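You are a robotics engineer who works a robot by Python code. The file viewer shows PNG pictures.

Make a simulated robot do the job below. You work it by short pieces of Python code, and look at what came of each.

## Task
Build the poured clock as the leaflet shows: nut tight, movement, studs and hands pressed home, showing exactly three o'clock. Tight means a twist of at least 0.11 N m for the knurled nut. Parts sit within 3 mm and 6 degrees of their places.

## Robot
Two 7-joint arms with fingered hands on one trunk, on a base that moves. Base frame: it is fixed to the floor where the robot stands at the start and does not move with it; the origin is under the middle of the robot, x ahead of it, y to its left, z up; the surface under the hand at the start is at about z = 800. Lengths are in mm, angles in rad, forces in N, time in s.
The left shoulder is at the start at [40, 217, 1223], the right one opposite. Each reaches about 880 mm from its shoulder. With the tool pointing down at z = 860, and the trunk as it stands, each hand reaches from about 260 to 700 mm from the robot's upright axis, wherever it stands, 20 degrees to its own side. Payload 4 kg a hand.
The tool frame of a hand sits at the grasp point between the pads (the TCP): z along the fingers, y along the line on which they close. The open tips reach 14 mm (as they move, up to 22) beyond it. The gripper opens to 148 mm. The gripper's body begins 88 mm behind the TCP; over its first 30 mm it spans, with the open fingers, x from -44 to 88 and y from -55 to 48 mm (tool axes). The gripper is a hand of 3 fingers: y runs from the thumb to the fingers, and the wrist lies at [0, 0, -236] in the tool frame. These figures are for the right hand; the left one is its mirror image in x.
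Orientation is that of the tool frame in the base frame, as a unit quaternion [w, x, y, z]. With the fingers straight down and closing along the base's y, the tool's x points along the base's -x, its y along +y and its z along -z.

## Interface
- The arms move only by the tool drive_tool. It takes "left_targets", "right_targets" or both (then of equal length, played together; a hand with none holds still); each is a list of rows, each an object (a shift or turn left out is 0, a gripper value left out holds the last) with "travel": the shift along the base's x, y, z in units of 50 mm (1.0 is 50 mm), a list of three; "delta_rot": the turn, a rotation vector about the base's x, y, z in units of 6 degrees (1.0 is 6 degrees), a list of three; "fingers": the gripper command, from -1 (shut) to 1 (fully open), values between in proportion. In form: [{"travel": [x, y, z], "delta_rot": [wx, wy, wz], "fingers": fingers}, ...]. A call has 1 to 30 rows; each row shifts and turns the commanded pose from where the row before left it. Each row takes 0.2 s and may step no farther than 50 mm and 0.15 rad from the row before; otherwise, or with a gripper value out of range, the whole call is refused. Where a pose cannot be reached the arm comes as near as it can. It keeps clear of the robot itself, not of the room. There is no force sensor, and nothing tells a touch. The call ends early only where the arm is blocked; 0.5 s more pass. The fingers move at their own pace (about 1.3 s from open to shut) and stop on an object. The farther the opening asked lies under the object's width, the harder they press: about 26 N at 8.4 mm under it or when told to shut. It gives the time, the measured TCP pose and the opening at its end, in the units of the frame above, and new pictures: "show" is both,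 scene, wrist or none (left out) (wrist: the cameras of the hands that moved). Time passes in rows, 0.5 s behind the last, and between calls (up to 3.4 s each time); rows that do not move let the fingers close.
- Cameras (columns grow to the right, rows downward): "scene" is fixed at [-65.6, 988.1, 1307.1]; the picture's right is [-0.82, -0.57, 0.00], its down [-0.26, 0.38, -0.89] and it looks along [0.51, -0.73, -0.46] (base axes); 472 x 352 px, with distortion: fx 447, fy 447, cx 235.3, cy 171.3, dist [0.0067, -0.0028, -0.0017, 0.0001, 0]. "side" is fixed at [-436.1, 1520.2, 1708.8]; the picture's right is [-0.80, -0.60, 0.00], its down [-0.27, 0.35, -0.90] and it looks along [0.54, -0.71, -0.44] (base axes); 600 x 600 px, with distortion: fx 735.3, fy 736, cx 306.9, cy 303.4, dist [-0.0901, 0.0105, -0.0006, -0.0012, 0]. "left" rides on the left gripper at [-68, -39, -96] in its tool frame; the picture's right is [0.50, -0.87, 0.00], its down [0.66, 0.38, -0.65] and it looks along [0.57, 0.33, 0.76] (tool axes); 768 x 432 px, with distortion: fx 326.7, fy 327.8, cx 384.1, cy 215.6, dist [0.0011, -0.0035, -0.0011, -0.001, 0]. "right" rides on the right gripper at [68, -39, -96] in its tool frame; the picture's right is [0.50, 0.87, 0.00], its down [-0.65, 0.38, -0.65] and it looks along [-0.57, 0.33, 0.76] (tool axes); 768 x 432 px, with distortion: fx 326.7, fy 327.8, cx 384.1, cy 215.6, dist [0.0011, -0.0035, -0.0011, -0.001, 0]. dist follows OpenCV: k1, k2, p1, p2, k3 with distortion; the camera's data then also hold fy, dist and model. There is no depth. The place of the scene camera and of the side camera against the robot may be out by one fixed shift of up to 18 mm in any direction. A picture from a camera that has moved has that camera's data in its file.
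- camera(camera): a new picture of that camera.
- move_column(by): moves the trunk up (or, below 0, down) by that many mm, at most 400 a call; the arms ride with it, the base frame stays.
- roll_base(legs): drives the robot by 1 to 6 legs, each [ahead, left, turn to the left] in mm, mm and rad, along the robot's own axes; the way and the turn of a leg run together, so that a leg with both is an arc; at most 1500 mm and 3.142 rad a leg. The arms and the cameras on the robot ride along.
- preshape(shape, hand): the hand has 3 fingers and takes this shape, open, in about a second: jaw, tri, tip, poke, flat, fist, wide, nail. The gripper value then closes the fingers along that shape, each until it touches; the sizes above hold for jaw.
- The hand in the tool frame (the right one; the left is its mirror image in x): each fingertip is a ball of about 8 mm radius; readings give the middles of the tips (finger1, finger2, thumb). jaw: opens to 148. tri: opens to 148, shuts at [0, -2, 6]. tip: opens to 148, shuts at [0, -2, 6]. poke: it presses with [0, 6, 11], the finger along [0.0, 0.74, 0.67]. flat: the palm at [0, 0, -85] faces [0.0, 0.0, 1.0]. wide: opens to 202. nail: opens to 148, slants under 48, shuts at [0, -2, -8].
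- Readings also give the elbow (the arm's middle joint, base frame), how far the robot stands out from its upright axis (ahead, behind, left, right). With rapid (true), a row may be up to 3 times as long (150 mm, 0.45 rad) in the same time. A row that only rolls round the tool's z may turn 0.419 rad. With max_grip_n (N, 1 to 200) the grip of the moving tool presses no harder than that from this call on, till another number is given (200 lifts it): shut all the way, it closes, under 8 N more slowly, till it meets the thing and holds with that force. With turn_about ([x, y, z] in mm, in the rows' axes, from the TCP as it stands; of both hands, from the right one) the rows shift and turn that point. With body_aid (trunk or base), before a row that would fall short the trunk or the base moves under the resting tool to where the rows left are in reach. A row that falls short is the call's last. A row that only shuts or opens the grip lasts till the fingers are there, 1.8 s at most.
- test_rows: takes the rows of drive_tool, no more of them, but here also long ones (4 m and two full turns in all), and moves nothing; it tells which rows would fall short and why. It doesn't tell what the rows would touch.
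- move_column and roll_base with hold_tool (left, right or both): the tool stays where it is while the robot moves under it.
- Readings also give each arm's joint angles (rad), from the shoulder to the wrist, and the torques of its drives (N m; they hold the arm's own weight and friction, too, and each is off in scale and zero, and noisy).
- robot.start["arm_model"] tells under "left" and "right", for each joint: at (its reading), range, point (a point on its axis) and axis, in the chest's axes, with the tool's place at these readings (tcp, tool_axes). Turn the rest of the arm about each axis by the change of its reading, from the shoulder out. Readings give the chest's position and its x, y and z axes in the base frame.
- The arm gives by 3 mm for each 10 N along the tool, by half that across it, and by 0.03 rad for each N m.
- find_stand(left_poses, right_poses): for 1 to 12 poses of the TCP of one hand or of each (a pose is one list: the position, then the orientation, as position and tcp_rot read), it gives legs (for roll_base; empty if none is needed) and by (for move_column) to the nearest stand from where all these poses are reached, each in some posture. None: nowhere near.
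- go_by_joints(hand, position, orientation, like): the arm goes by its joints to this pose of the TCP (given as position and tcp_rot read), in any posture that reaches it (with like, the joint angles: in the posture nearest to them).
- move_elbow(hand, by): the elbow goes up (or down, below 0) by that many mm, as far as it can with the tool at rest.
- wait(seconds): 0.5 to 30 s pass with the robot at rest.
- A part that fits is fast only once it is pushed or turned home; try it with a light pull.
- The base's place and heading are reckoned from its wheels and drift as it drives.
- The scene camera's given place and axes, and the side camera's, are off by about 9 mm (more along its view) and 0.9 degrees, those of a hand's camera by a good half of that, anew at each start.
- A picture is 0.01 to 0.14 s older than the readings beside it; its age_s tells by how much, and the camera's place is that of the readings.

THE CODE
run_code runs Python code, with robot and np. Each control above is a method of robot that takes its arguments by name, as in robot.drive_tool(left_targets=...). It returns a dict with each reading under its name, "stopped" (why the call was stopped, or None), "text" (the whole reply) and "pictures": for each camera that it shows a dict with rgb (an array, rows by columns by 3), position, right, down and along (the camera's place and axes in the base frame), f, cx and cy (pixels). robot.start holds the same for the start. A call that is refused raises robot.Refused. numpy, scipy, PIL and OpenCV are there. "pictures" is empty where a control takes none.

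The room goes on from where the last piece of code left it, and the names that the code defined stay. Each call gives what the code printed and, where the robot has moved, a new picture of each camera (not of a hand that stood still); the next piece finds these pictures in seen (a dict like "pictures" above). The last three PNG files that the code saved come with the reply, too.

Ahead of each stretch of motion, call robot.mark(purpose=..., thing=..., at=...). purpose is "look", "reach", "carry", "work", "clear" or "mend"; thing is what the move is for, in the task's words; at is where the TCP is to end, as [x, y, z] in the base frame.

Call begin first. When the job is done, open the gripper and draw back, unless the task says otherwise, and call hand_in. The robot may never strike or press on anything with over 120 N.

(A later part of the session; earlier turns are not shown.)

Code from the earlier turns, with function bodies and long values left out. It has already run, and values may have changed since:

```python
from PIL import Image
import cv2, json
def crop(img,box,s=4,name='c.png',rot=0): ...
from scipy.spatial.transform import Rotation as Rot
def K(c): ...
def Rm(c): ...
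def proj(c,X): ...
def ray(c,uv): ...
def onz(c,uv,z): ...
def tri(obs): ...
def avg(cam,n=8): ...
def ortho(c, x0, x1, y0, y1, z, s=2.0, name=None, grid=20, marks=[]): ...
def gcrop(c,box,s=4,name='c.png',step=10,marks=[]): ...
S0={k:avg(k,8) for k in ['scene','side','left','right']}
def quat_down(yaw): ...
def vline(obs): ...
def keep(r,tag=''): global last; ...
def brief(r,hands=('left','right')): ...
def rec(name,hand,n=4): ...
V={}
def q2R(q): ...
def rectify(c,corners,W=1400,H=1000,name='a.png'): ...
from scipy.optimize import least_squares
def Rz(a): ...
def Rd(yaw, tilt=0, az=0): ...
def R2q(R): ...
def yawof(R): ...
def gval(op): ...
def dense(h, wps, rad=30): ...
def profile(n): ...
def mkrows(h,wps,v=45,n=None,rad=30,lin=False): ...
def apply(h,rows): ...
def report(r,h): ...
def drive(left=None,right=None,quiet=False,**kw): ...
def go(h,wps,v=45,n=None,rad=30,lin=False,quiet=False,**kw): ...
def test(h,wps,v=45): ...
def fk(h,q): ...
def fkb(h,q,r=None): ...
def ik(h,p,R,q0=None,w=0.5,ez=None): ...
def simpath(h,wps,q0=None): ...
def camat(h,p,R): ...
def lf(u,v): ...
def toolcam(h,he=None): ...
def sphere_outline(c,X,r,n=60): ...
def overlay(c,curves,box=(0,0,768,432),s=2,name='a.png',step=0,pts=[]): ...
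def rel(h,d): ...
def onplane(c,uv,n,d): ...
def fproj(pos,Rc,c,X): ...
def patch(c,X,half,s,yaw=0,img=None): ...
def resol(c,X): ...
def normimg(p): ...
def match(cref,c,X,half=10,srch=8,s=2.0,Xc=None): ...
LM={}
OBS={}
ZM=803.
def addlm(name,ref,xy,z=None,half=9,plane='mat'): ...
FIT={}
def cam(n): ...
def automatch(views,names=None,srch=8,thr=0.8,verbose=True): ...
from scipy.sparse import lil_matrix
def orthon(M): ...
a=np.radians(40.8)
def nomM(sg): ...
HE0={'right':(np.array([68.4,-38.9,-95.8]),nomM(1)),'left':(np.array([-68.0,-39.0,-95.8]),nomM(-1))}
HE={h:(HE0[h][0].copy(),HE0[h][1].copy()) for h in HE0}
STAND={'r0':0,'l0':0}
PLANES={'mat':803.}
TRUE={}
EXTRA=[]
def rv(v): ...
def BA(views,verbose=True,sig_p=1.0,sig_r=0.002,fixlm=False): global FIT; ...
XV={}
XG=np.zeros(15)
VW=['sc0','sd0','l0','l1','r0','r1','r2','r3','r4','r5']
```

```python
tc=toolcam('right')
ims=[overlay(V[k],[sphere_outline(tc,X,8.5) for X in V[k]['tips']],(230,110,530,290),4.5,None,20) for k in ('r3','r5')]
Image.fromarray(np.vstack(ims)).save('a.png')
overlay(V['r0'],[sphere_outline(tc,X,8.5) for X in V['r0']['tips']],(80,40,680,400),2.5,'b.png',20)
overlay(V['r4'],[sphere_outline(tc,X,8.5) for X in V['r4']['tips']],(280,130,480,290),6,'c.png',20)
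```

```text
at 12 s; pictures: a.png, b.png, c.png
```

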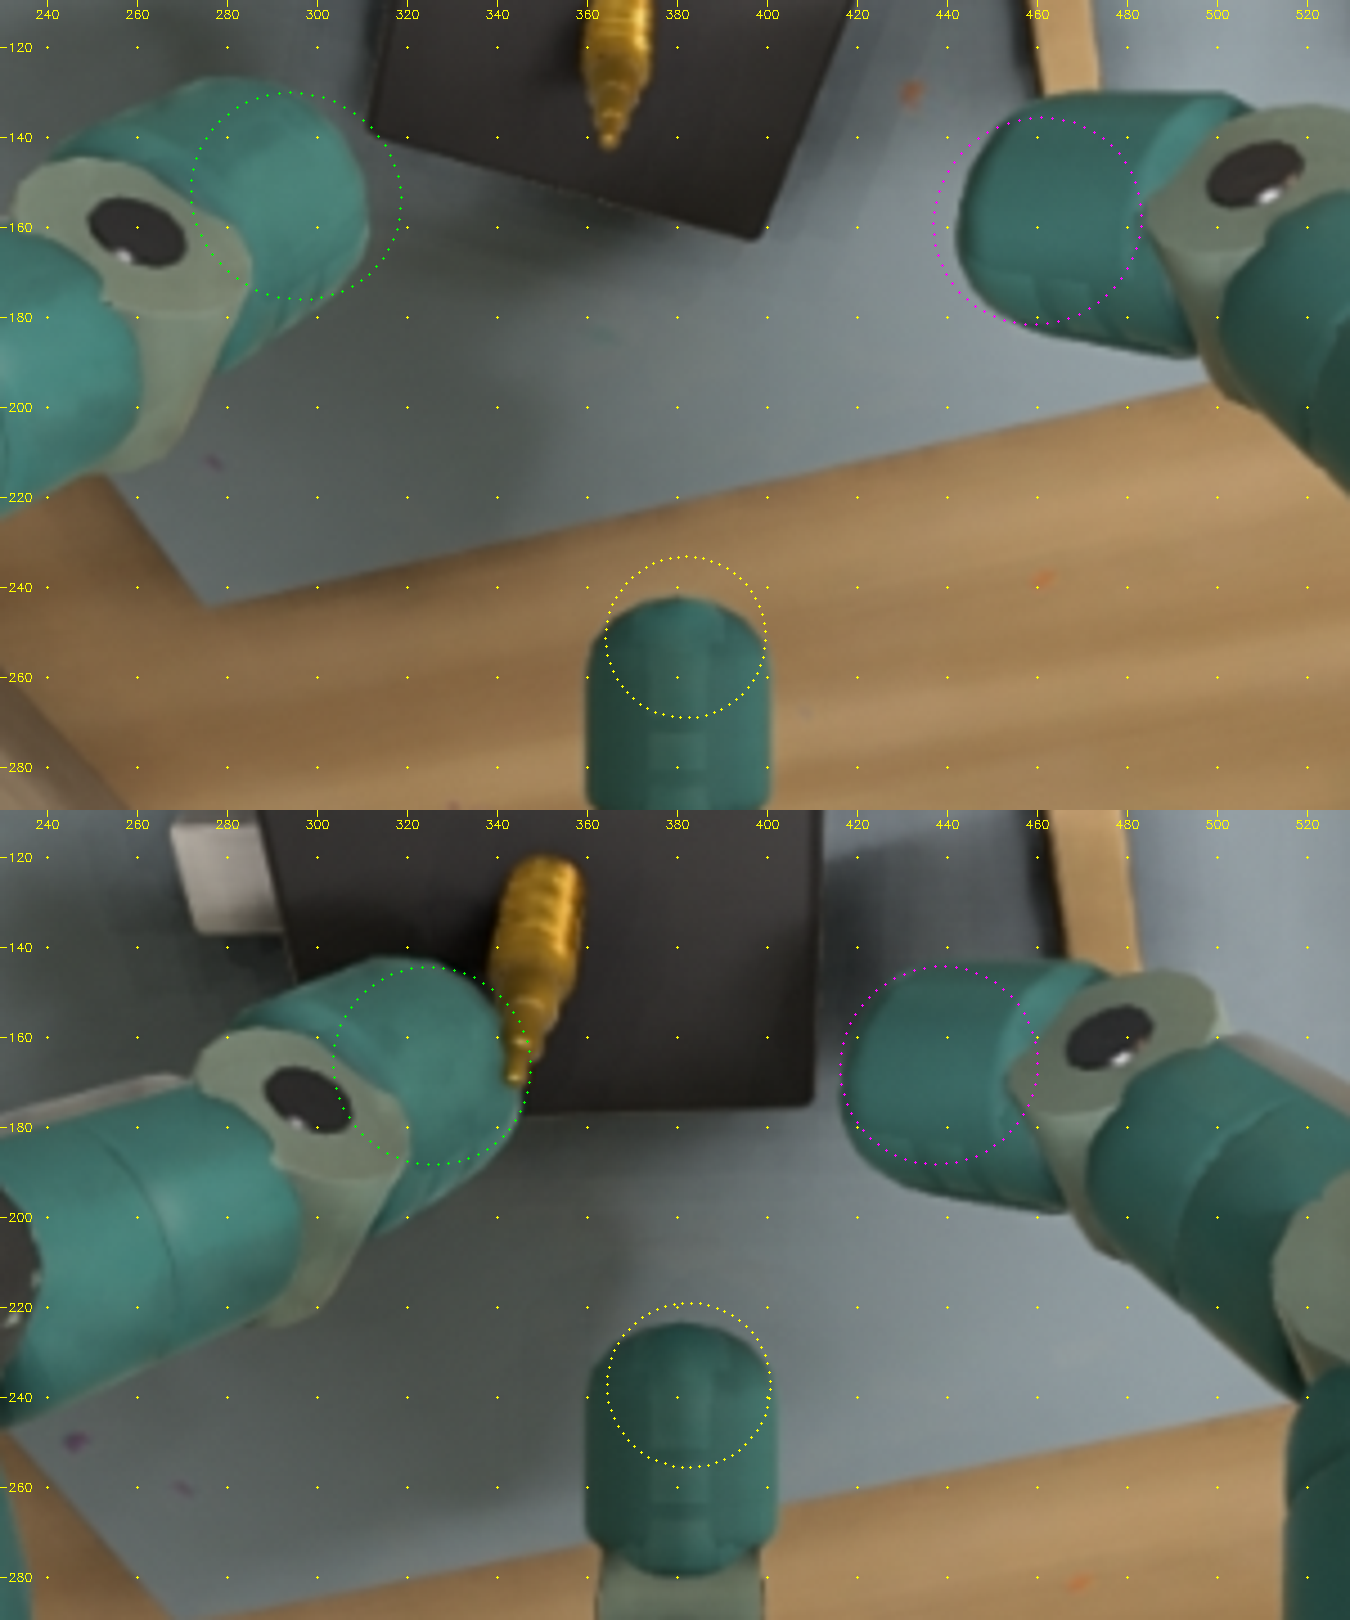

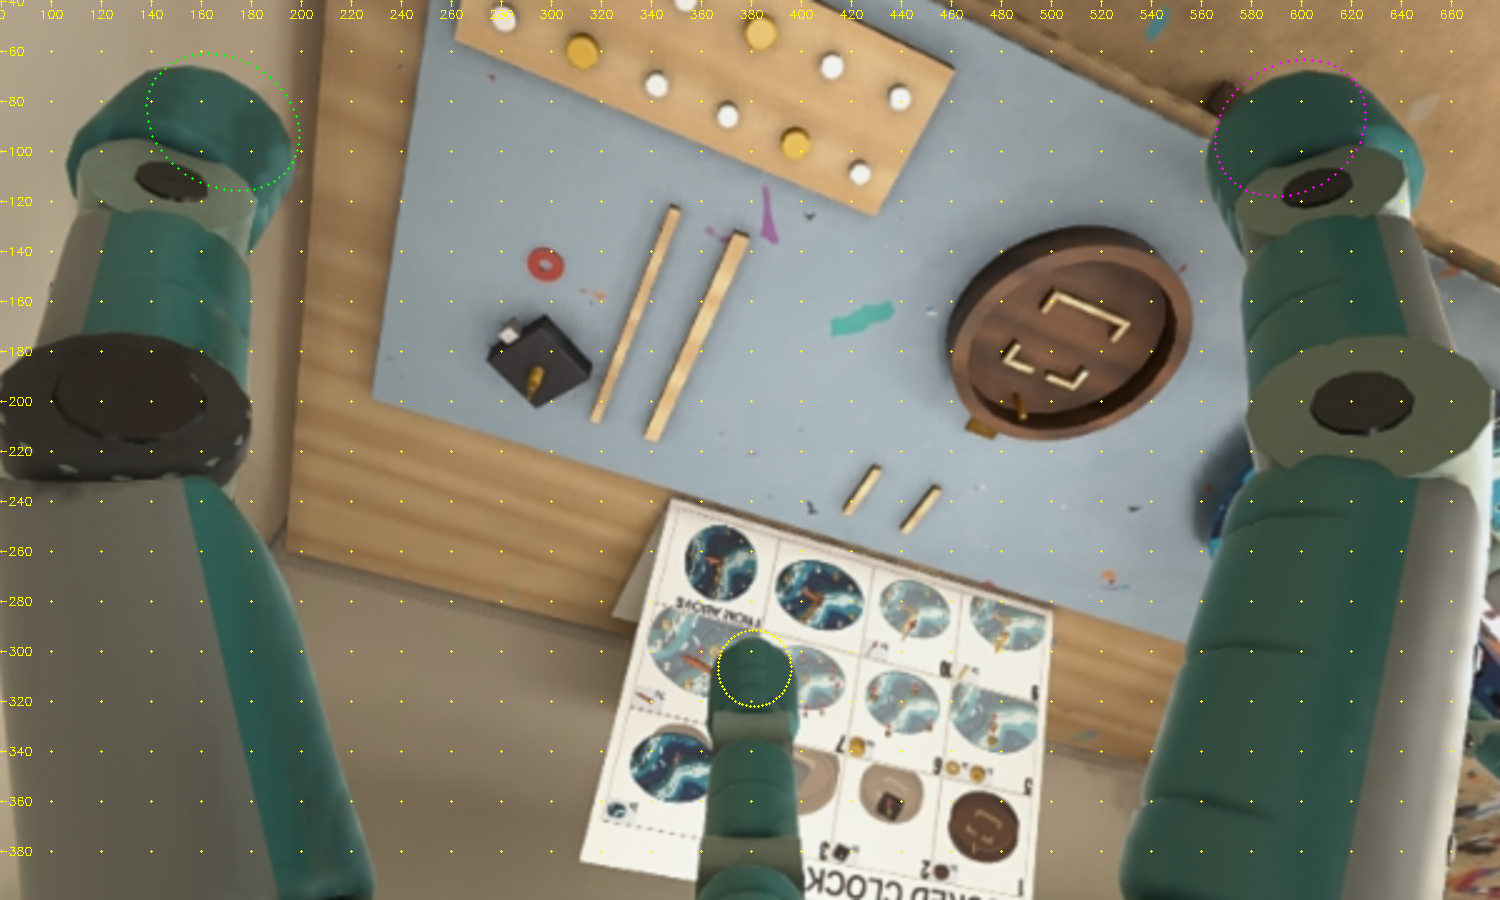

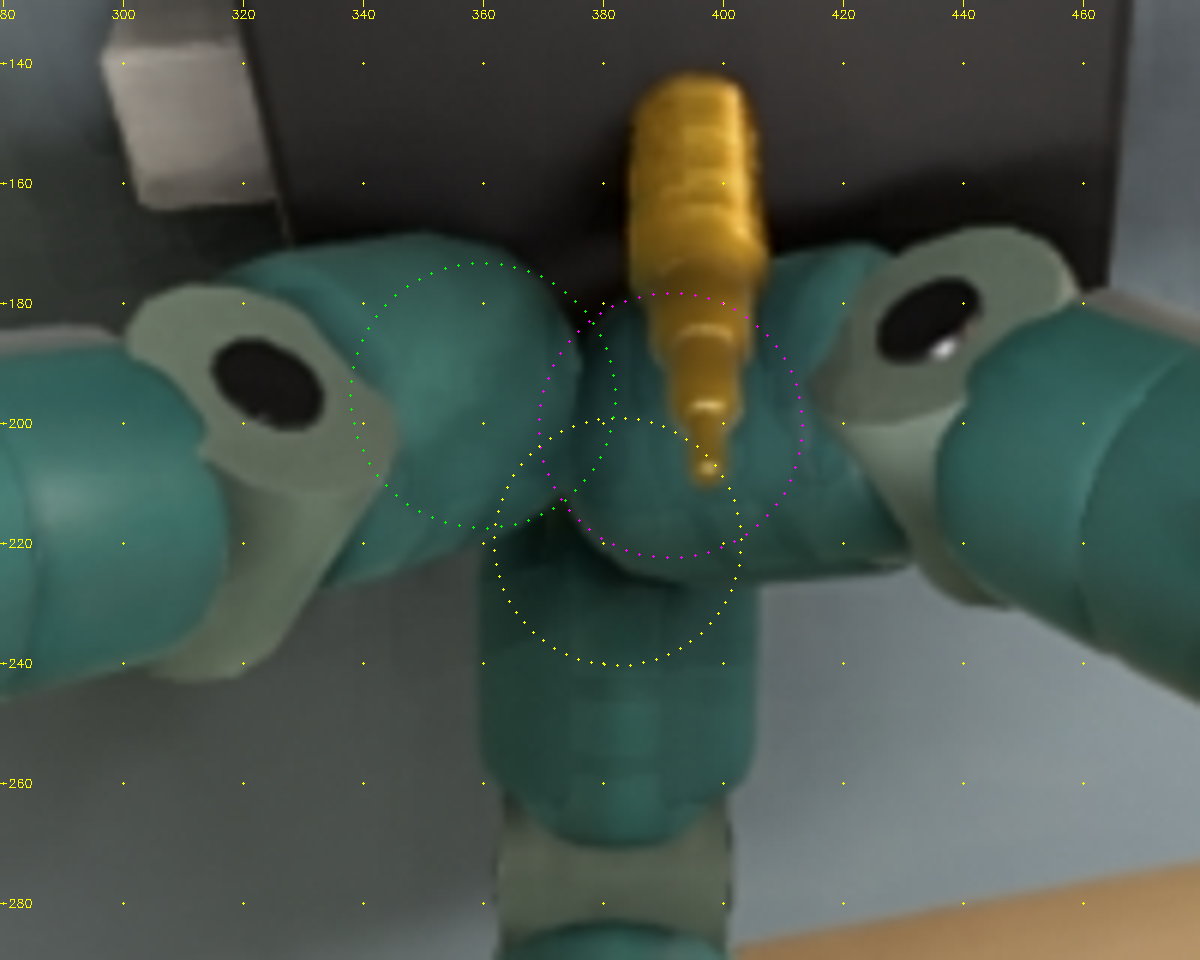

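```python
r=keep(robot.wait(seconds=0.5)); report(r,'right')
c=rec('r6','right',2)
print(np.abs(c['f32']-V['r5']['f32']).mean(), c['position'],V['r5']['position'])
c=cam('r5');zt=PLANES['mat']+16
E=onz(c,[(277,64),(413,60),(410,175)],zt);print(E,np.linalg.norm(E[1]-E[0]),np.linalg.norm(E[2]-E[1]))
B=onz(c,[(288,52),(409,47.5)],PLANES['mat']);print(B)
b=onz(c,(350.5,127.5),zt);print('shaft base',b,(E[0]+E[2])/2)
def height_on(c,xy,uv):
    d=ray(c,uv)[0];o=c['position'];t=(np.array(xy[:2])-o[:2])@d[:2]/(d[:2]@d[:2]);return o+t*d
print([height_on(c,b,uv) for uv in [(347.5,146),(346,155),(345,162.5),(343.7,169)]])
```

```text
right t 14.8 stop None pos [699.4 -79.2 866.3] err [-1.8  4.4 -0.7] roterr deg [ 0.08  0.22 -0.13] yaw -40.1 open 34.5 
   tips [[21.8, 12.9, 6.3], [-22.2, 13.2, 5.5], [-0.6, -25.2, 6.4]] q [1.59, 0.759, -2.135, 0.923, -1.599, 1.36, 2.241] elbow [439.7, -130.5, 1211.4] 
   tau [17.95, -1.37, 4.7, -2.4, 0.08, -0.06, 0.27] chest [17.3, 204.3, 1224.5]
1.2411782849472737 [621.5 -65.2 963.8] [621.6 -65.2 963.8]
[[ 651.88109302 -114.4866573   826.42580795]
 [ 659.83983105  -58.77467696  826.42580795]
 [ 715.36530645  -66.66497647  826.42580795]] 56.27758225381469 56.08328846429192
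[[ 651.51323732 -113.30334784  810.42580795]
 [ 658.86138018  -59.36893051  810.42580795]]
shaft base [684.3078126  -91.10251547 826.42580795] [683.62319973 -90.57581688 826.42580795]
[array([684.34007904, -91.02510437, 844.12059885]), array([684.34768073, -91.00679101, 851.66460081]), array([684.39063631, -90.90275362, 857.46198134]), array([684.36331776, -90.96902763, 862.24607985])]
at 16 s; pictures: scene, side
```

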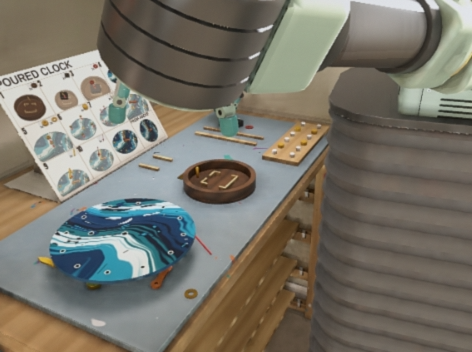

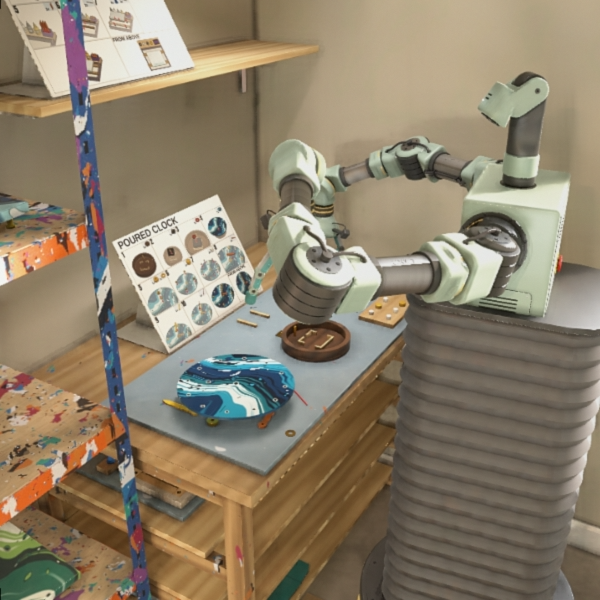

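```python
p5=TRUE['r5'][0]; d=np.array([684.2,-90.9,0])-[p5[0],p5[1],0]; print(p5,d)
robot.mark(purpose='reach',thing='movement',at=[684,-91,846])
rows,_=mkrows('right',[(rel('right',d+[0,0,-4]),),(rel('right',d+[0,0,846-p5[2]]),)],v=10,rad=6)
for w in rows: w['fingers']=-0.2
r=drive(right=rows)
c=rec('r7','right',3)
overlay(c,[sphere_outline(tc,X,8.5) for X in c['tips']],(240,40,540,300),4.5,'a.png',20,pts=proj(tc,[[0,0,20],[0,0,2],[0,0,-16]]))
```

```text
[699.4103927  -78.6186046  866.06858477] [-15.2103927 -12.2813954   0.       ]
right t 18.5 stop None pos [682.6 -91.  845.9] err [-3.4  4.9 -1. ] roterr deg [ 0.08  0.22 -0.13] yaw -40.1 open 58.7 
   tips [[33.8, 18.6, 6.5], [-33.6, 19.3, 5.8], [0.9, -37.0, 5.9]] q [1.562, 0.808, -2.131, 0.995, -1.616, 1.299, 2.29] elbow [432.3, -146.4, 1204.8] 
   tau [16.95, -1.25, 5.19, -2.07, 0.05, -0.11, 0.29] chest [17.2, 204.2, 1224.5]
at 18 s; pictures: scene, right, side, a.png
```

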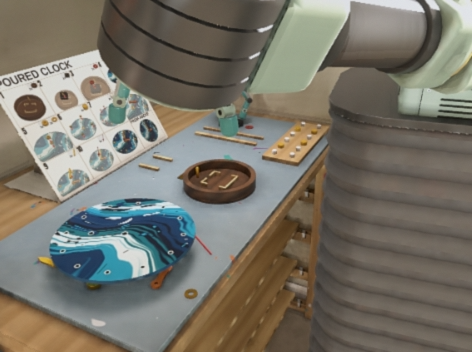

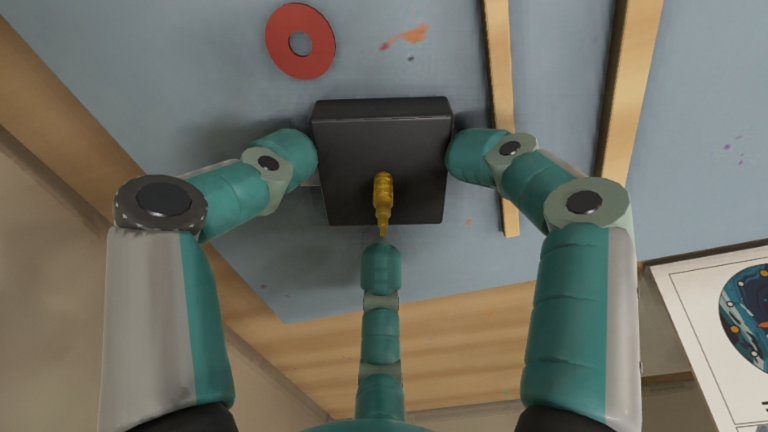

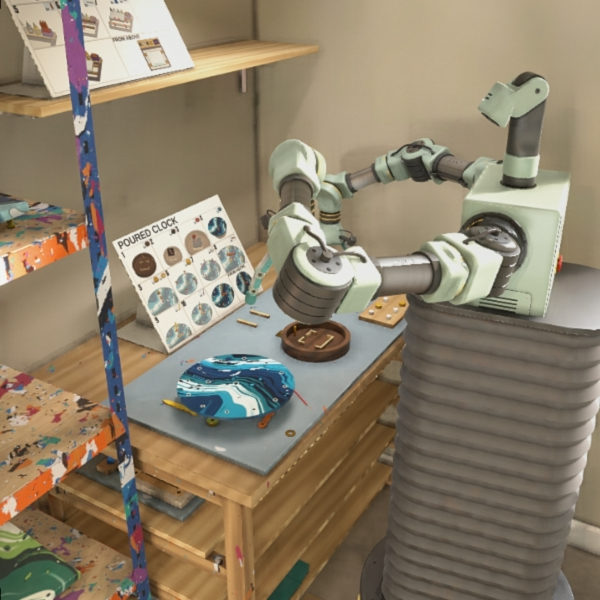

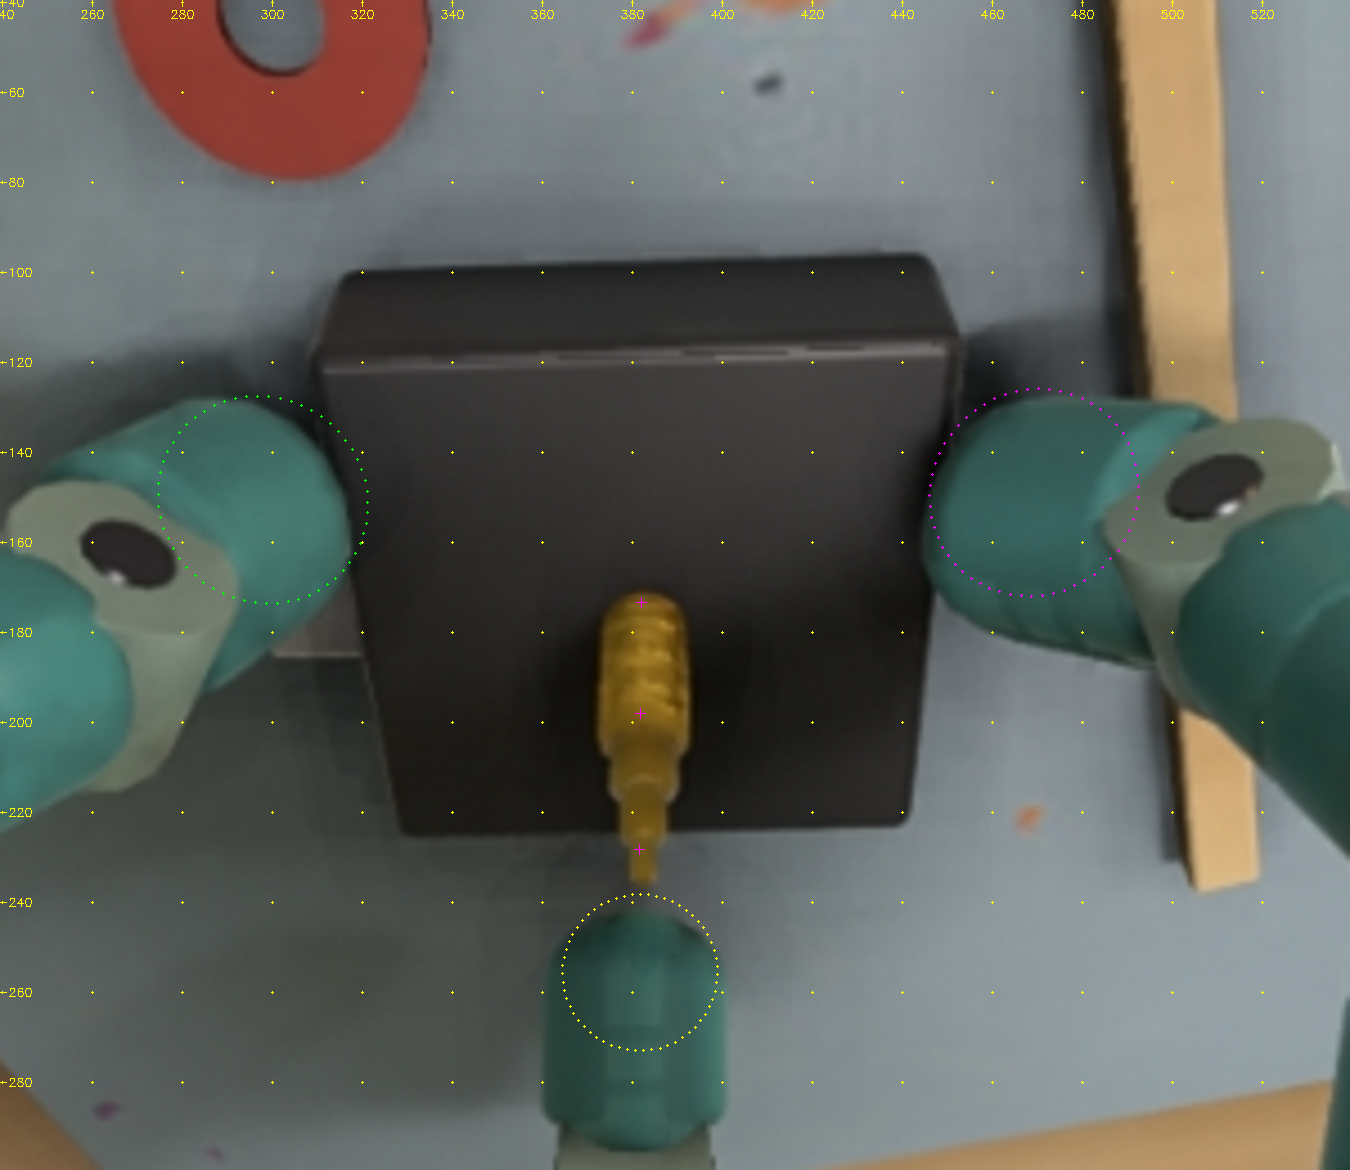

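```python
def hold(g,n=1): return [dict(travel=[0,0,0],delta_rot=[0,0,0],fingers=g) for i in range(n)]
def circ3(t):
    t=np.array(t,float);A=2*(t[1:,:2]-t[0,:2]);b=(t[1:,:2]**2).sum(1)-(t[0,:2]**2).sum()
    c=np.linalg.solve(A,b);return c,np.linalg.norm(t[0,:2]-c)
robot.mark(purpose='reach',thing='movement',at=[684,-91,845])
r=drive(right=[dict(travel=[0.5/50,0,-1/50],fingers=-1)]+hold(-1,1),max_grip_n=8)
c=rec('r8','right',3)
print(circ3(c['tips']))
overlay(c,[sphere_outline(tc,X,8.5) for X in c['tips']],(240,40,540,300),4.5,'a.png',20)
```

```text
right t 19.4 stop None pos [682.5 -91.1 844.6] err [-4.   4.8 -1.3] roterr deg [ 0.01  0.36 -0.13] yaw -40.1 open 47.2 
   tips [[29.1, 18.0, 6.5], [-23.9, 12.5, 6.0], [-0.2, -33.0, 6.2]] q [1.56, 0.805, -2.129, 0.986, -1.614, 1.302, 2.285] elbow [434.7, -146.0, 1205.7] 
   tau [16.57, -1.59, 4.47, -1.91, 0.04, -0.18, 0.31] chest [17.0, 204.3, 1224.5]
(array([ 4.35924917, -1.70276472]), np.float64(31.627577985721302))
at 19 s; pictures: scene, right, side, a.png
```

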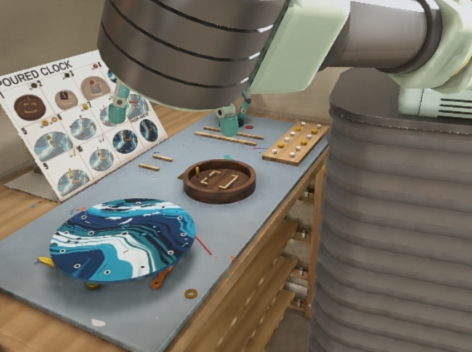

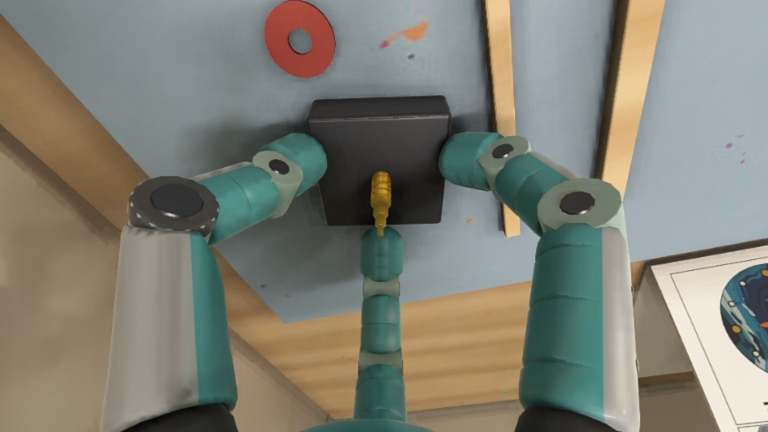

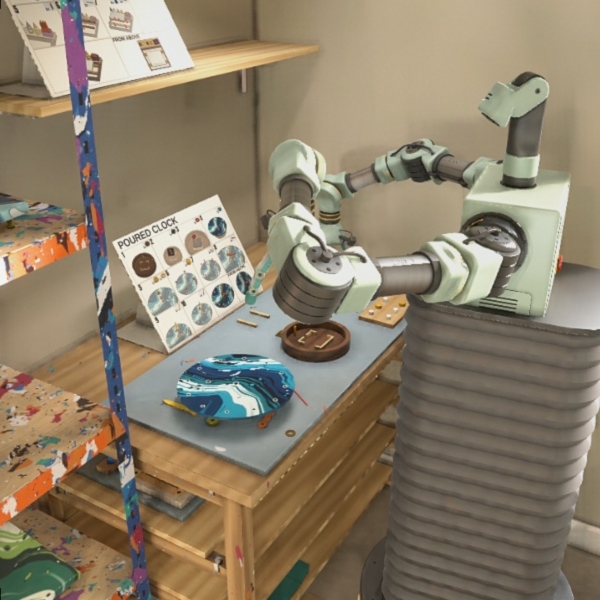

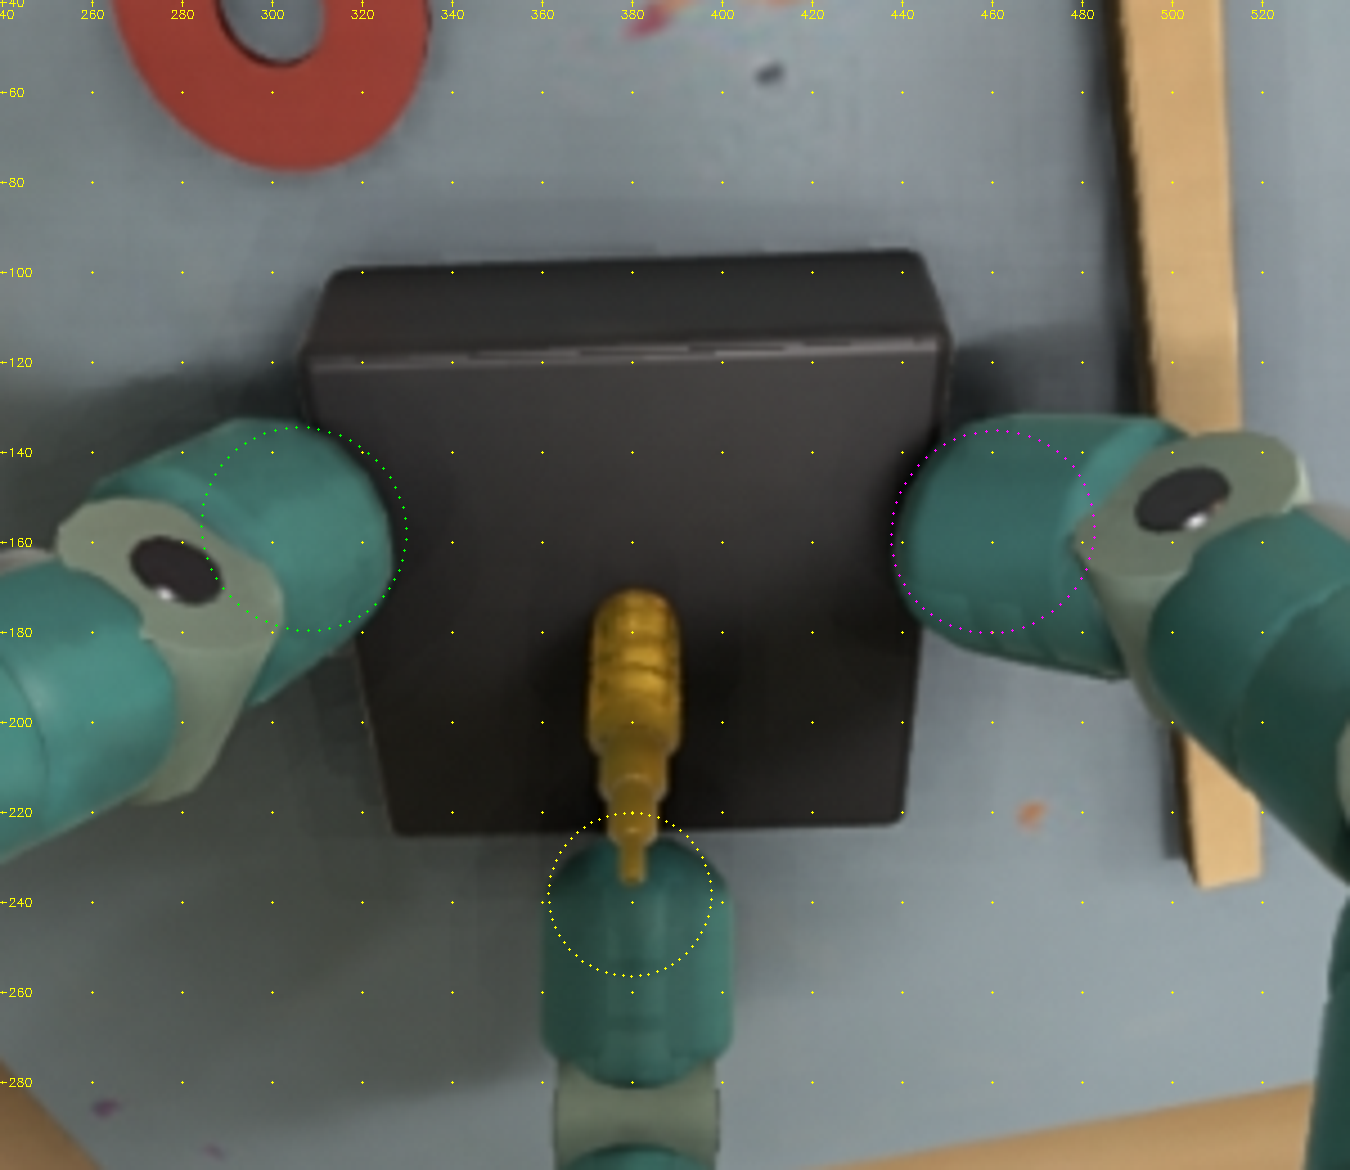

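```python
r=drive(right=[dict(travel=[0,-0.5/50,4/50],fingers=gval(52))]+hold(gval(52),1)+hold(-1,2),max_grip_n=8)
c=rec('r9','right',3)
print(circ3(c['tips']))
overlay(c,[sphere_outline(tc,X,8.5) for X in c['tips']],(240,40,540,300),4.5,'a.png',20)
```

```text
right t 23.8 stop None pos [684.3 -92.2 850.8] err [-2.2  4.2  0.9] roterr deg [-0.07  0.15 -0.13] yaw -40.1 open 7.6 
   tips [[7.4, 4.8, 4.8], [-3.9, 1.8, 4.1], [-0.3, -13.1, 4.6]] q [1.571, 0.81, -2.131, 0.995, -1.618, 1.309, 2.283] elbow [433.5, -149.7, 1207.5] 
   tau [17.94, -0.62, 4.91, -2.04, 0.04, 0.02, 0.23] chest [17.2, 204.2, 1224.5]
(array([ 3.75080929, -4.23638165]), np.float64(9.745398204234036))
at 24 s; pictures: scene, right, side, a.png
```

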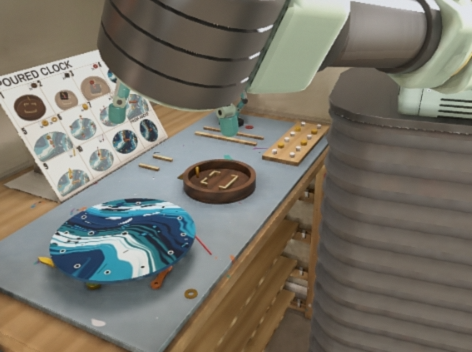

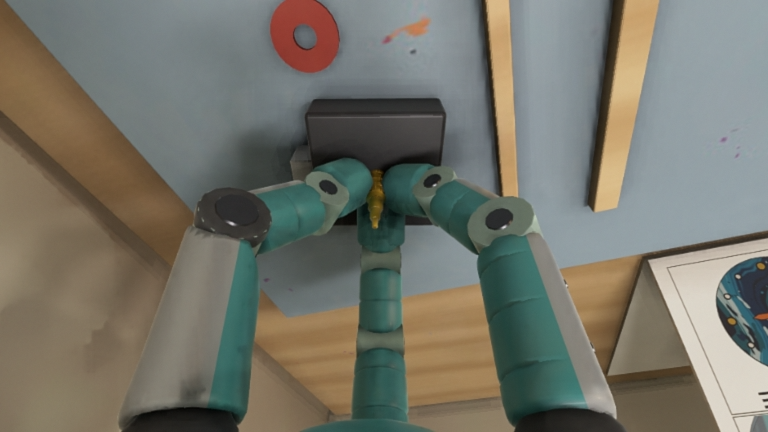

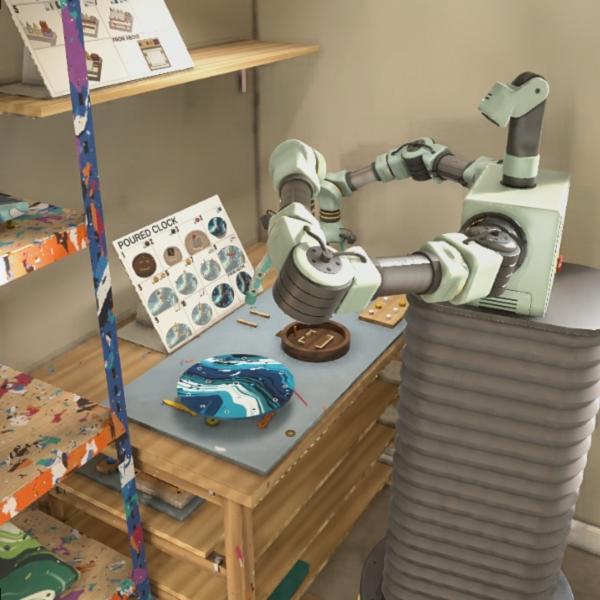

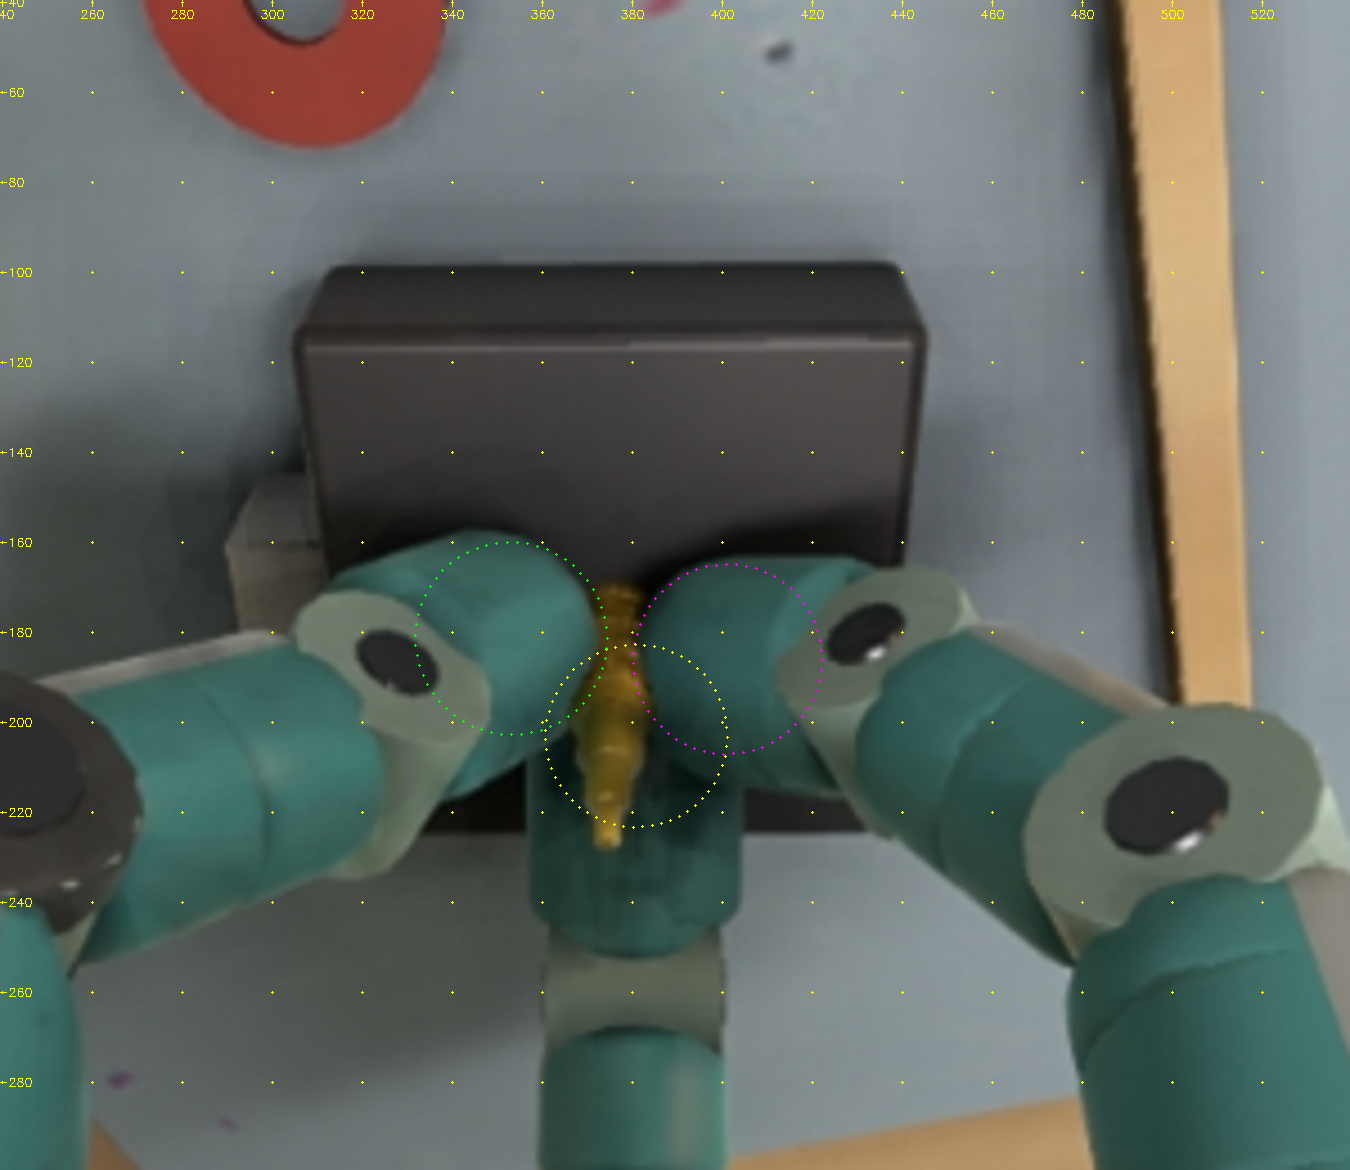

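```python
def bilin(im,uv):
    uv=np.array(uv,np.float32);sh=uv.shape[:-1]
    o=cv2.remap(im.astype(np.float32),uv[...,0].reshape(-1,1) if uv.ndim==2 else uv[...,0],uv[...,1].reshape(-1,1) if uv.ndim==2 else uv[...,1],cv2.INTER_CUBIC,borderMode=cv2.BORDER_REPLICATE)
    return o.reshape(sh+im.shape[2:])
def edge_at(c,uv,nrm,L=4,w=None):
    # strongest colour edge along the normal; returns offset (px) and strength
    t=np.arange(-L-1,L+1.01,.25);pts=uv[:,None,:]+nrm[:,None,:]*t[None,:,None]
    im=np.log(np.maximum(c.get('f32',c['rgb']).astype(np.float32),4)+15)
    pr=bilin(im,pts)
    g=(pr[:,4:]-pr[:,:-4]);g=np.linalg.norm(g,axis=2) if w is None else g@np.array(w,float)
    tt=t[2:-2];g[:,:2]=0;g[:,-2:]=0;i=np.clip(np.argmax(g,1),1,len(tt)-2);k=np.arange(len(i))
    den=(g[k,i-1]-2*g[k,i]+g[k,i+1]);d=np.where(np.abs(den)>1e-6,.5*(g[k,i-1]-g[k,i+1])/(den-1e-9),0)
    return tt[i]+np.clip(d,-1,1)*.25,g[k,i]
def seg(a,b,n=12,t0=.08,t1=.92):
    a=np.array(a,float);b=np.array(b,float);u=np.linspace(t0,t1,n)[:,None];return a+(b-a)*u,np.tile((b-a)/np.linalg.norm(b-a),(n,1))
def ring(cn,r,a0=0,a1=360,n=40):
    th=np.radians(np.linspace(a0,a1,n,endpoint=False));return np.array(cn,float)+r*np.c_[np.cos(th),np.sin(th),0*th],np.c_[-np.sin(th),np.cos(th),0*th]
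def fit_edges(c,model,x0,Ls=(5,3,2),prior=None,minS=0.08,w=None,scale=0.4):
    # model(x)->(points,tangents) in the camera's reference frame
    x=np.array(x0,float);pos=np.array(c['position']);Rc=Rm(c)
    for L in Ls:
        P_,T_=model(x);uv=fproj(pos,Rc,c,P_);tg=fproj(pos,Rc,c,P_+.1*T_)-uv;tg/=np.linalg.norm(tg,axis=1,keepdims=True);nr=np.c_[-tg[:,1],tg[:,0]]
        off,S=edge_at(c,uv,nr,L,w);H,W=c['rgb'].shape[:2]
        ok=(S>minS)&(uv[:,0]>2)&(uv[:,1]>2)&(uv[:,0]<W-3)&(uv[:,1]<H-3);tgt=uv+nr*off[:,None]
        def f(x):
            e=((fproj(pos,Rc,c,model(x)[0])-tgt)*nr).sum(1)[ok]/scale
            return e if prior is None else np.r_[e,(x-np.array(x0))/np.array(prior)]
        s=least_squares(f,x,loss='cauchy');x=s.x
    e=s.fun[:ok.sum()]*scale
    return x,dict(n=int(ok.sum()),med=float(np.median(np.abs(e))),inl=float((np.abs(e)<.8).mean()),tgt=tgt[ok],uv=fproj(pos,Rc,c,model(x)[0]),sd=np.sqrt(np.diag(np.linalg.pinv(s.jac.T@s.jac))))
def cat(L): return np.vstack([a for a,b in L]),np.vstack([b for a,b in L])
def tview(n):
    c=dict(V[n]);t,M=HE[c['hand']];c.update(position=t,right=M[0],down=M[1],along=M[2]);return c
def lview(n):
    # view in a level frame centred on the TCP, axes as the base's
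    c=dict(V[n]);t,M=HE[c['hand']];R=c.get('Rc',Rd(-40));A=M@R.T;c.update(position=R@t,right=A[0],down=A[1],along=A[2]);return c
def mov_model(parts):
    P_,T_=cat(parts)
    def m(x):
        R=Rz(x[5])@rv(np.radians([x[3],x[4],0]));return P_@R.T+x[:3],T_@R.T
    return m
hw=28
for k,parts,x0 in [('r7',[seg((-hw,-hw,-16),(-hw,hw,-16)),seg((hw,-hw,0),(hw,hw,0)),seg((0,-hw,0),(hw,-hw,0),6,.4,.9),seg((0,hw,0),(hw,hw,0),6,.3,.9),seg((-hw,-hw,0),(-hw,-hw,-16),4,.2,.8),seg((-hw,hw,0),(-hw,hw,-16),4,.2,.8),seg((-hw,-hw,0),(-hw+8,-hw,0),4,.2,.8),seg((-hw,hw,0),(-hw+8,hw,0),4,.2,.8)],[1,0,-18,0,0,-8])]:
    c=lview(k);x,i=fit_edges(c,mov_model(parts),x0,Ls=(8,5,3,2));print(k,x.round(2),i['med'],i['inl'],i['sd'].round(2))
    overlay(c,[i['uv'],i['tgt']],(280,80,480,250),6,'a.png',20)
c=lview('r9')
obj=np.array([(-hw,-hw,0),(-hw,hw,0),(-hw,-hw,-16),(-hw,hw,-16),(0,0,36),(hw,-hw,0)],float)
for k,img in [('r7',[(308.5,119),(453,114),(316,99.5),(446,95.5),(382.3,234),(328.5,225)]),('r9',[(305,113),(445.5,112),(313,98.5),(438,97.5),(374.5,225.5)])]:
    c=lview(k);f=lambda x:(fproj(c['position'],Rm(c),c,obj[:len(img)]@(Rz(x[5])@rv(np.radians([x[3],x[4],0]))).T+x[:3])-img).ravel()
    s=least_squares(f,[0,0,-18,0,0,-8]);print(k,s.x.round(2),s.fun.round(1))
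```

```text
r7 [ -1.45   0.47 -18.22   0.62  -6.55  -7.62] 0.1460085390024386 0.9230769230769231 [0.11 0.08 0.21 0.48 0.57 0.18]
r7 [ -0.43   0.42 -17.26  -0.07   0.96  -7.88] [-0.5 -1.   0.1 -0.5 -1.5  1.6  1.1  1.4  0.3 -0.3  0.5 -1.2]
r9 [  0.44  -2.68 -22.29   0.03  -0.71  -9.27] [ 0.2  0.3 -0.9  0.3 -1.  -0.1  1.5  0.   0.2 -0.6]
at 24 s; pictures: a.png
```

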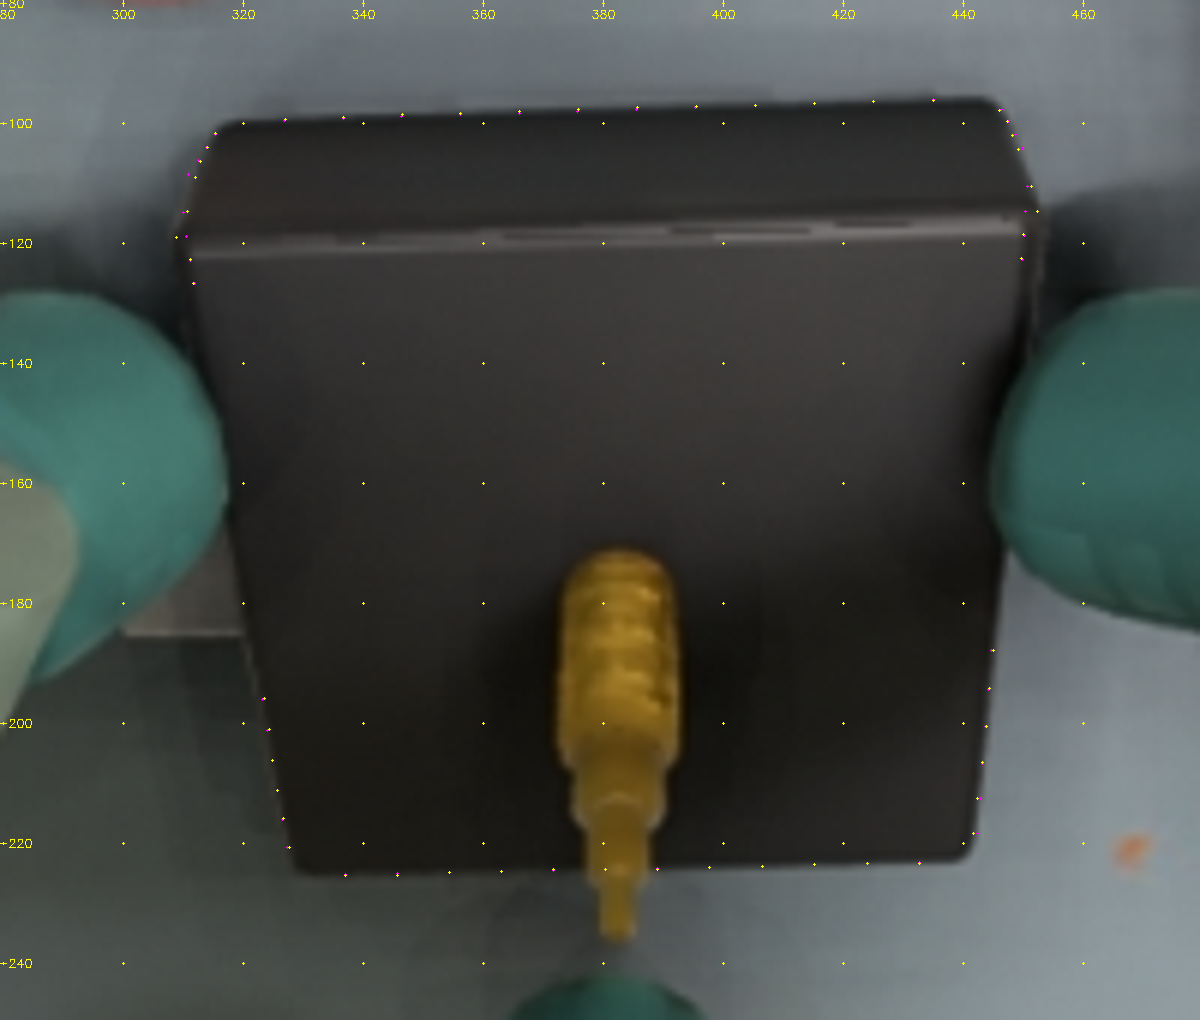

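```python
ZM=PLANES['mat']
VW+=['r7','r8','r9']
def initfit(v):
    c=V[v];h=c['hand'];Rr=q2R(c['quat']);Rg=Rm(c).T@HE0[h][1];pg=c['position']-Rg@HE0[h][0]
    R=orthon(Rr+Rg);p=(c['tcp']+pg)/2;t,M=HE[h];FIT[v]=(p+R@t,M@R.T);TRUE[v]=(p,R)
for v in ('r7','r8','r9'): initfit(v)
for n in ('or1','pur2','pur4','pur5','corner','redw'):
    for k in [k for k in OBS if k[1]==n]: OBS.pop(k)
    LM.pop(n)
def addpx(name,ref,uv,half=5,z=None,plane='mat'):
    X=onz(cam(ref),uv,PLANES[plane] if z is None else z);addlm(name,ref,X[:2],X[2],half,plane)
addpx('or1','r7',(406,37),9);addpx('dot1','r7',(410,58.5),3);addpx('or4','r7',(468.5,221),4);addpx('pur5','r7',(263,286),4);addpx('pur4','r7',(287.5,296),4);addpx('corner','r7',(284,324),7);addpx('pur2','r7',(727,146),5);addpx('pur6','r7',(742,162),4)
addpx('redw','r7',(300,43),15,z=ZM+2,plane=None)
automatch(['r0','r1','r3','r4','r5','r7','r8','r9'],srch=4,thr=.75)
automatch(['sc0','sd0'],['corner','redw'],srch=5,thr=.8)
s=BA(VW)
for v in ('r3','r4','r5','r7','r8','r9'): print(v,TRUE[v][0].round(2))
```

```text
r0 [('blk3', 0.99, [0.1, -0.0]), ('w1', 0.97, [0.3, 0.2]), ('w2', 0.97, [0.1, -0.2]), ('orp', 0.99, [-0.5, -0.5]), ('red2', 0.94, [-0.1, -0.0]), ('w3', 0.95, [-0.2, -0.7]), ('or3', 0.9, [-0.2, -1.1]), ('w4', 0.9, [0.0, 0.4]), ('w6', 0.98, [-0.1, 0.2]), ('pink', 0.99, [0.4, 0.2]), ('brass', 0.93, [-0.0, 0.3]), ('or1', 0.88, [1.4, 0.9]), ('pur5', 0.9, [0.8, 1.9]), ('corner', 0.81, [2.6, 1.0]), ('pur2', 0.76, [-0.2, -0.7]), ('pur6', 0.83, [0.5, -0.0]), ('redw', 0.94, [0.9, 1.2])]
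r1 [('blk1', 0.98, [0.0, 0.1]), ('blu1', 0.98, [-0.0, -0.2]), ('cy1', 0.94, [0.2, -0.0]), ('wb', 0.98, [-0.2, -0.1]), ('or4', 0.89, [-0.3, 0.6])]
r3 [('blu1', 0.91, [0.0, 0.0]), ('pur1', 0.91, [0.0, 0.0]), ('or4', 0.79, [-0.2, -0.2]), ('pur4', 0.83, [-0.3, 0.9]), ('corner', 0.82, [-0.1, 0.0]), ('pur2', 0.95, [0.1, -0.8]), ('pur6', 0.95, [0.0, -0.8])]
r4 [('pur4', 0.88, [-0.5, -0.1]), ('corner', 0.96, [-0.9, -0.4])]
r5 [('pur5', 0.99, [-0.5, 0.4]), ('pur4', 0.81, [-0.3, 0.4]), ('corner', 0.93, [-0.6, 0.2]), ('pur2', 0.96, [0.2, -0.8]), ('pur6', 0.96, [0.1, -0.8])]
r7 []
r8 [('or1', 0.99, [-0.9, -0.3]), ('dot1', 0.98, [-0.9, -0.3]), ('or4', 0.98, [-1.3, -0.4]), ('pur5', 0.99, [-1.4, 0.1]), ('pur4', 0.99, [-1.5, 0.1]), ('corner', 1.0, [-1.7, 0.1]), ('pur2', 0.98, [-1.1, -0.9]), ('pur6', 0.98, [-1.2, -1.0])]
r9 [('dot1', 0.99, [-0.1, -0.3]), ('pur5', 0.98, [0.6, -0.9]), ('pur4', 0.98, [0.6, -0.9]), ('corner', 0.99, [0.8, -1.0]), ('pur2', 0.97, [0.3, 0.4]), ('pur6', 0.96, [0.3, 0.4])]
sc0 [('redw', 0.88, [-4.2, 4.3])]
sd0 [('redw', 0.89, [-2.1, 2.6])]
cost 59.81528569195073 n 427 190
HE r [ 4.5  -0.65 -7.38  0.22 -0.1   0.39] +- [1.37 1.56 2.46 0.21 0.23 0.24]
HE l [-4.99 -7.19  1.31 -0.77 -0.13 -0.12] +- [3.24 2.51 3.53 0.65 0.58 0.47]
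stand [ 1.55 -1.76  0.67] {'mat': (np.float64(811.25), np.float64(2.47))}
sc0 [-7.46 -4.55 12.39  0.42 -1.02 -0.77] 15 med 0.31 max 1.30 
sd0 [-18.77   0.66   9.39  -0.26   1.21   0.32] 15 med 0.22 max 0.79 
l0 [-1.22 -0.17 -0.7   0.07 -0.02 -0.02] 4 med 0.11 max 0.19  vs given [ 1.2 -0.4  0.6]
l1 [-1.26 -0.35  0.65  0.01  0.08  0.07] 1 med 0.05 max 0.05  vs given [ 1.4  0.7 -0.6]
r0 [ 0.81  0.53  0.35  0.09 -0.04  0.2 ] 26 med 0.15 max 0.84  vs given [-0.8 -0.  -0.1]
r1 [ 0.38  0.32  0.19 -0.03  0.    0.06] 19 med 0.16 max 1.51  vs given [ 0.1 -0.3  0.4]
r2 [-0.17  0.21 -0.51 -0.11  0.09 -0.14] 1 med 0.13 max 0.13  vs given [-0.5 -0.6 -0.1]
r3 [-1.51 -0.14 -0.32 -0.25 -0.08  0.02] 7 med 0.10 max 0.51  vs given [ 0.1 -1.1 -0.1]
r4 [0.87 0.32 0.74 0.06 0.03 0.17] 2 med 0.24 max 0.29  vs given [-0.3 -0.9  0.7]
r5 [-0.74  0.69  0.48  0.06  0.11  0.24] 5 med 0.08 max 0.12  vs given [ 0.3  0.4 -0.9]
r7 [ 0.41  0.48 -0.51 -0.04  0.03  0.16] 9 med 0.06 max 0.17  vs given [-0.6 -0.6  0.4]
r8 [ 1.37  0.37  0.61 -0.01 -0.08  0.16] 8 med 0.06 max 0.18  vs given [-0.1  0.1  0.3]
r9 [-0.2   0.35 -0.77  0.18  0.12  0.17] 6 med 0.07 max 0.18  vs given [ 0.5  0.2 -0.8]
r3 [711.79 -78.74 904.38]
r4 [708.77 -86.58 839.14]
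r5 [698.76 -78.61 866.58]
r7 [683.01 -90.52 845.39]
r8 [683.87 -90.73 845.21]
r9 [684.1  -91.85 850.03]
at 24 s; pictures: none, as the robot has not moved
```

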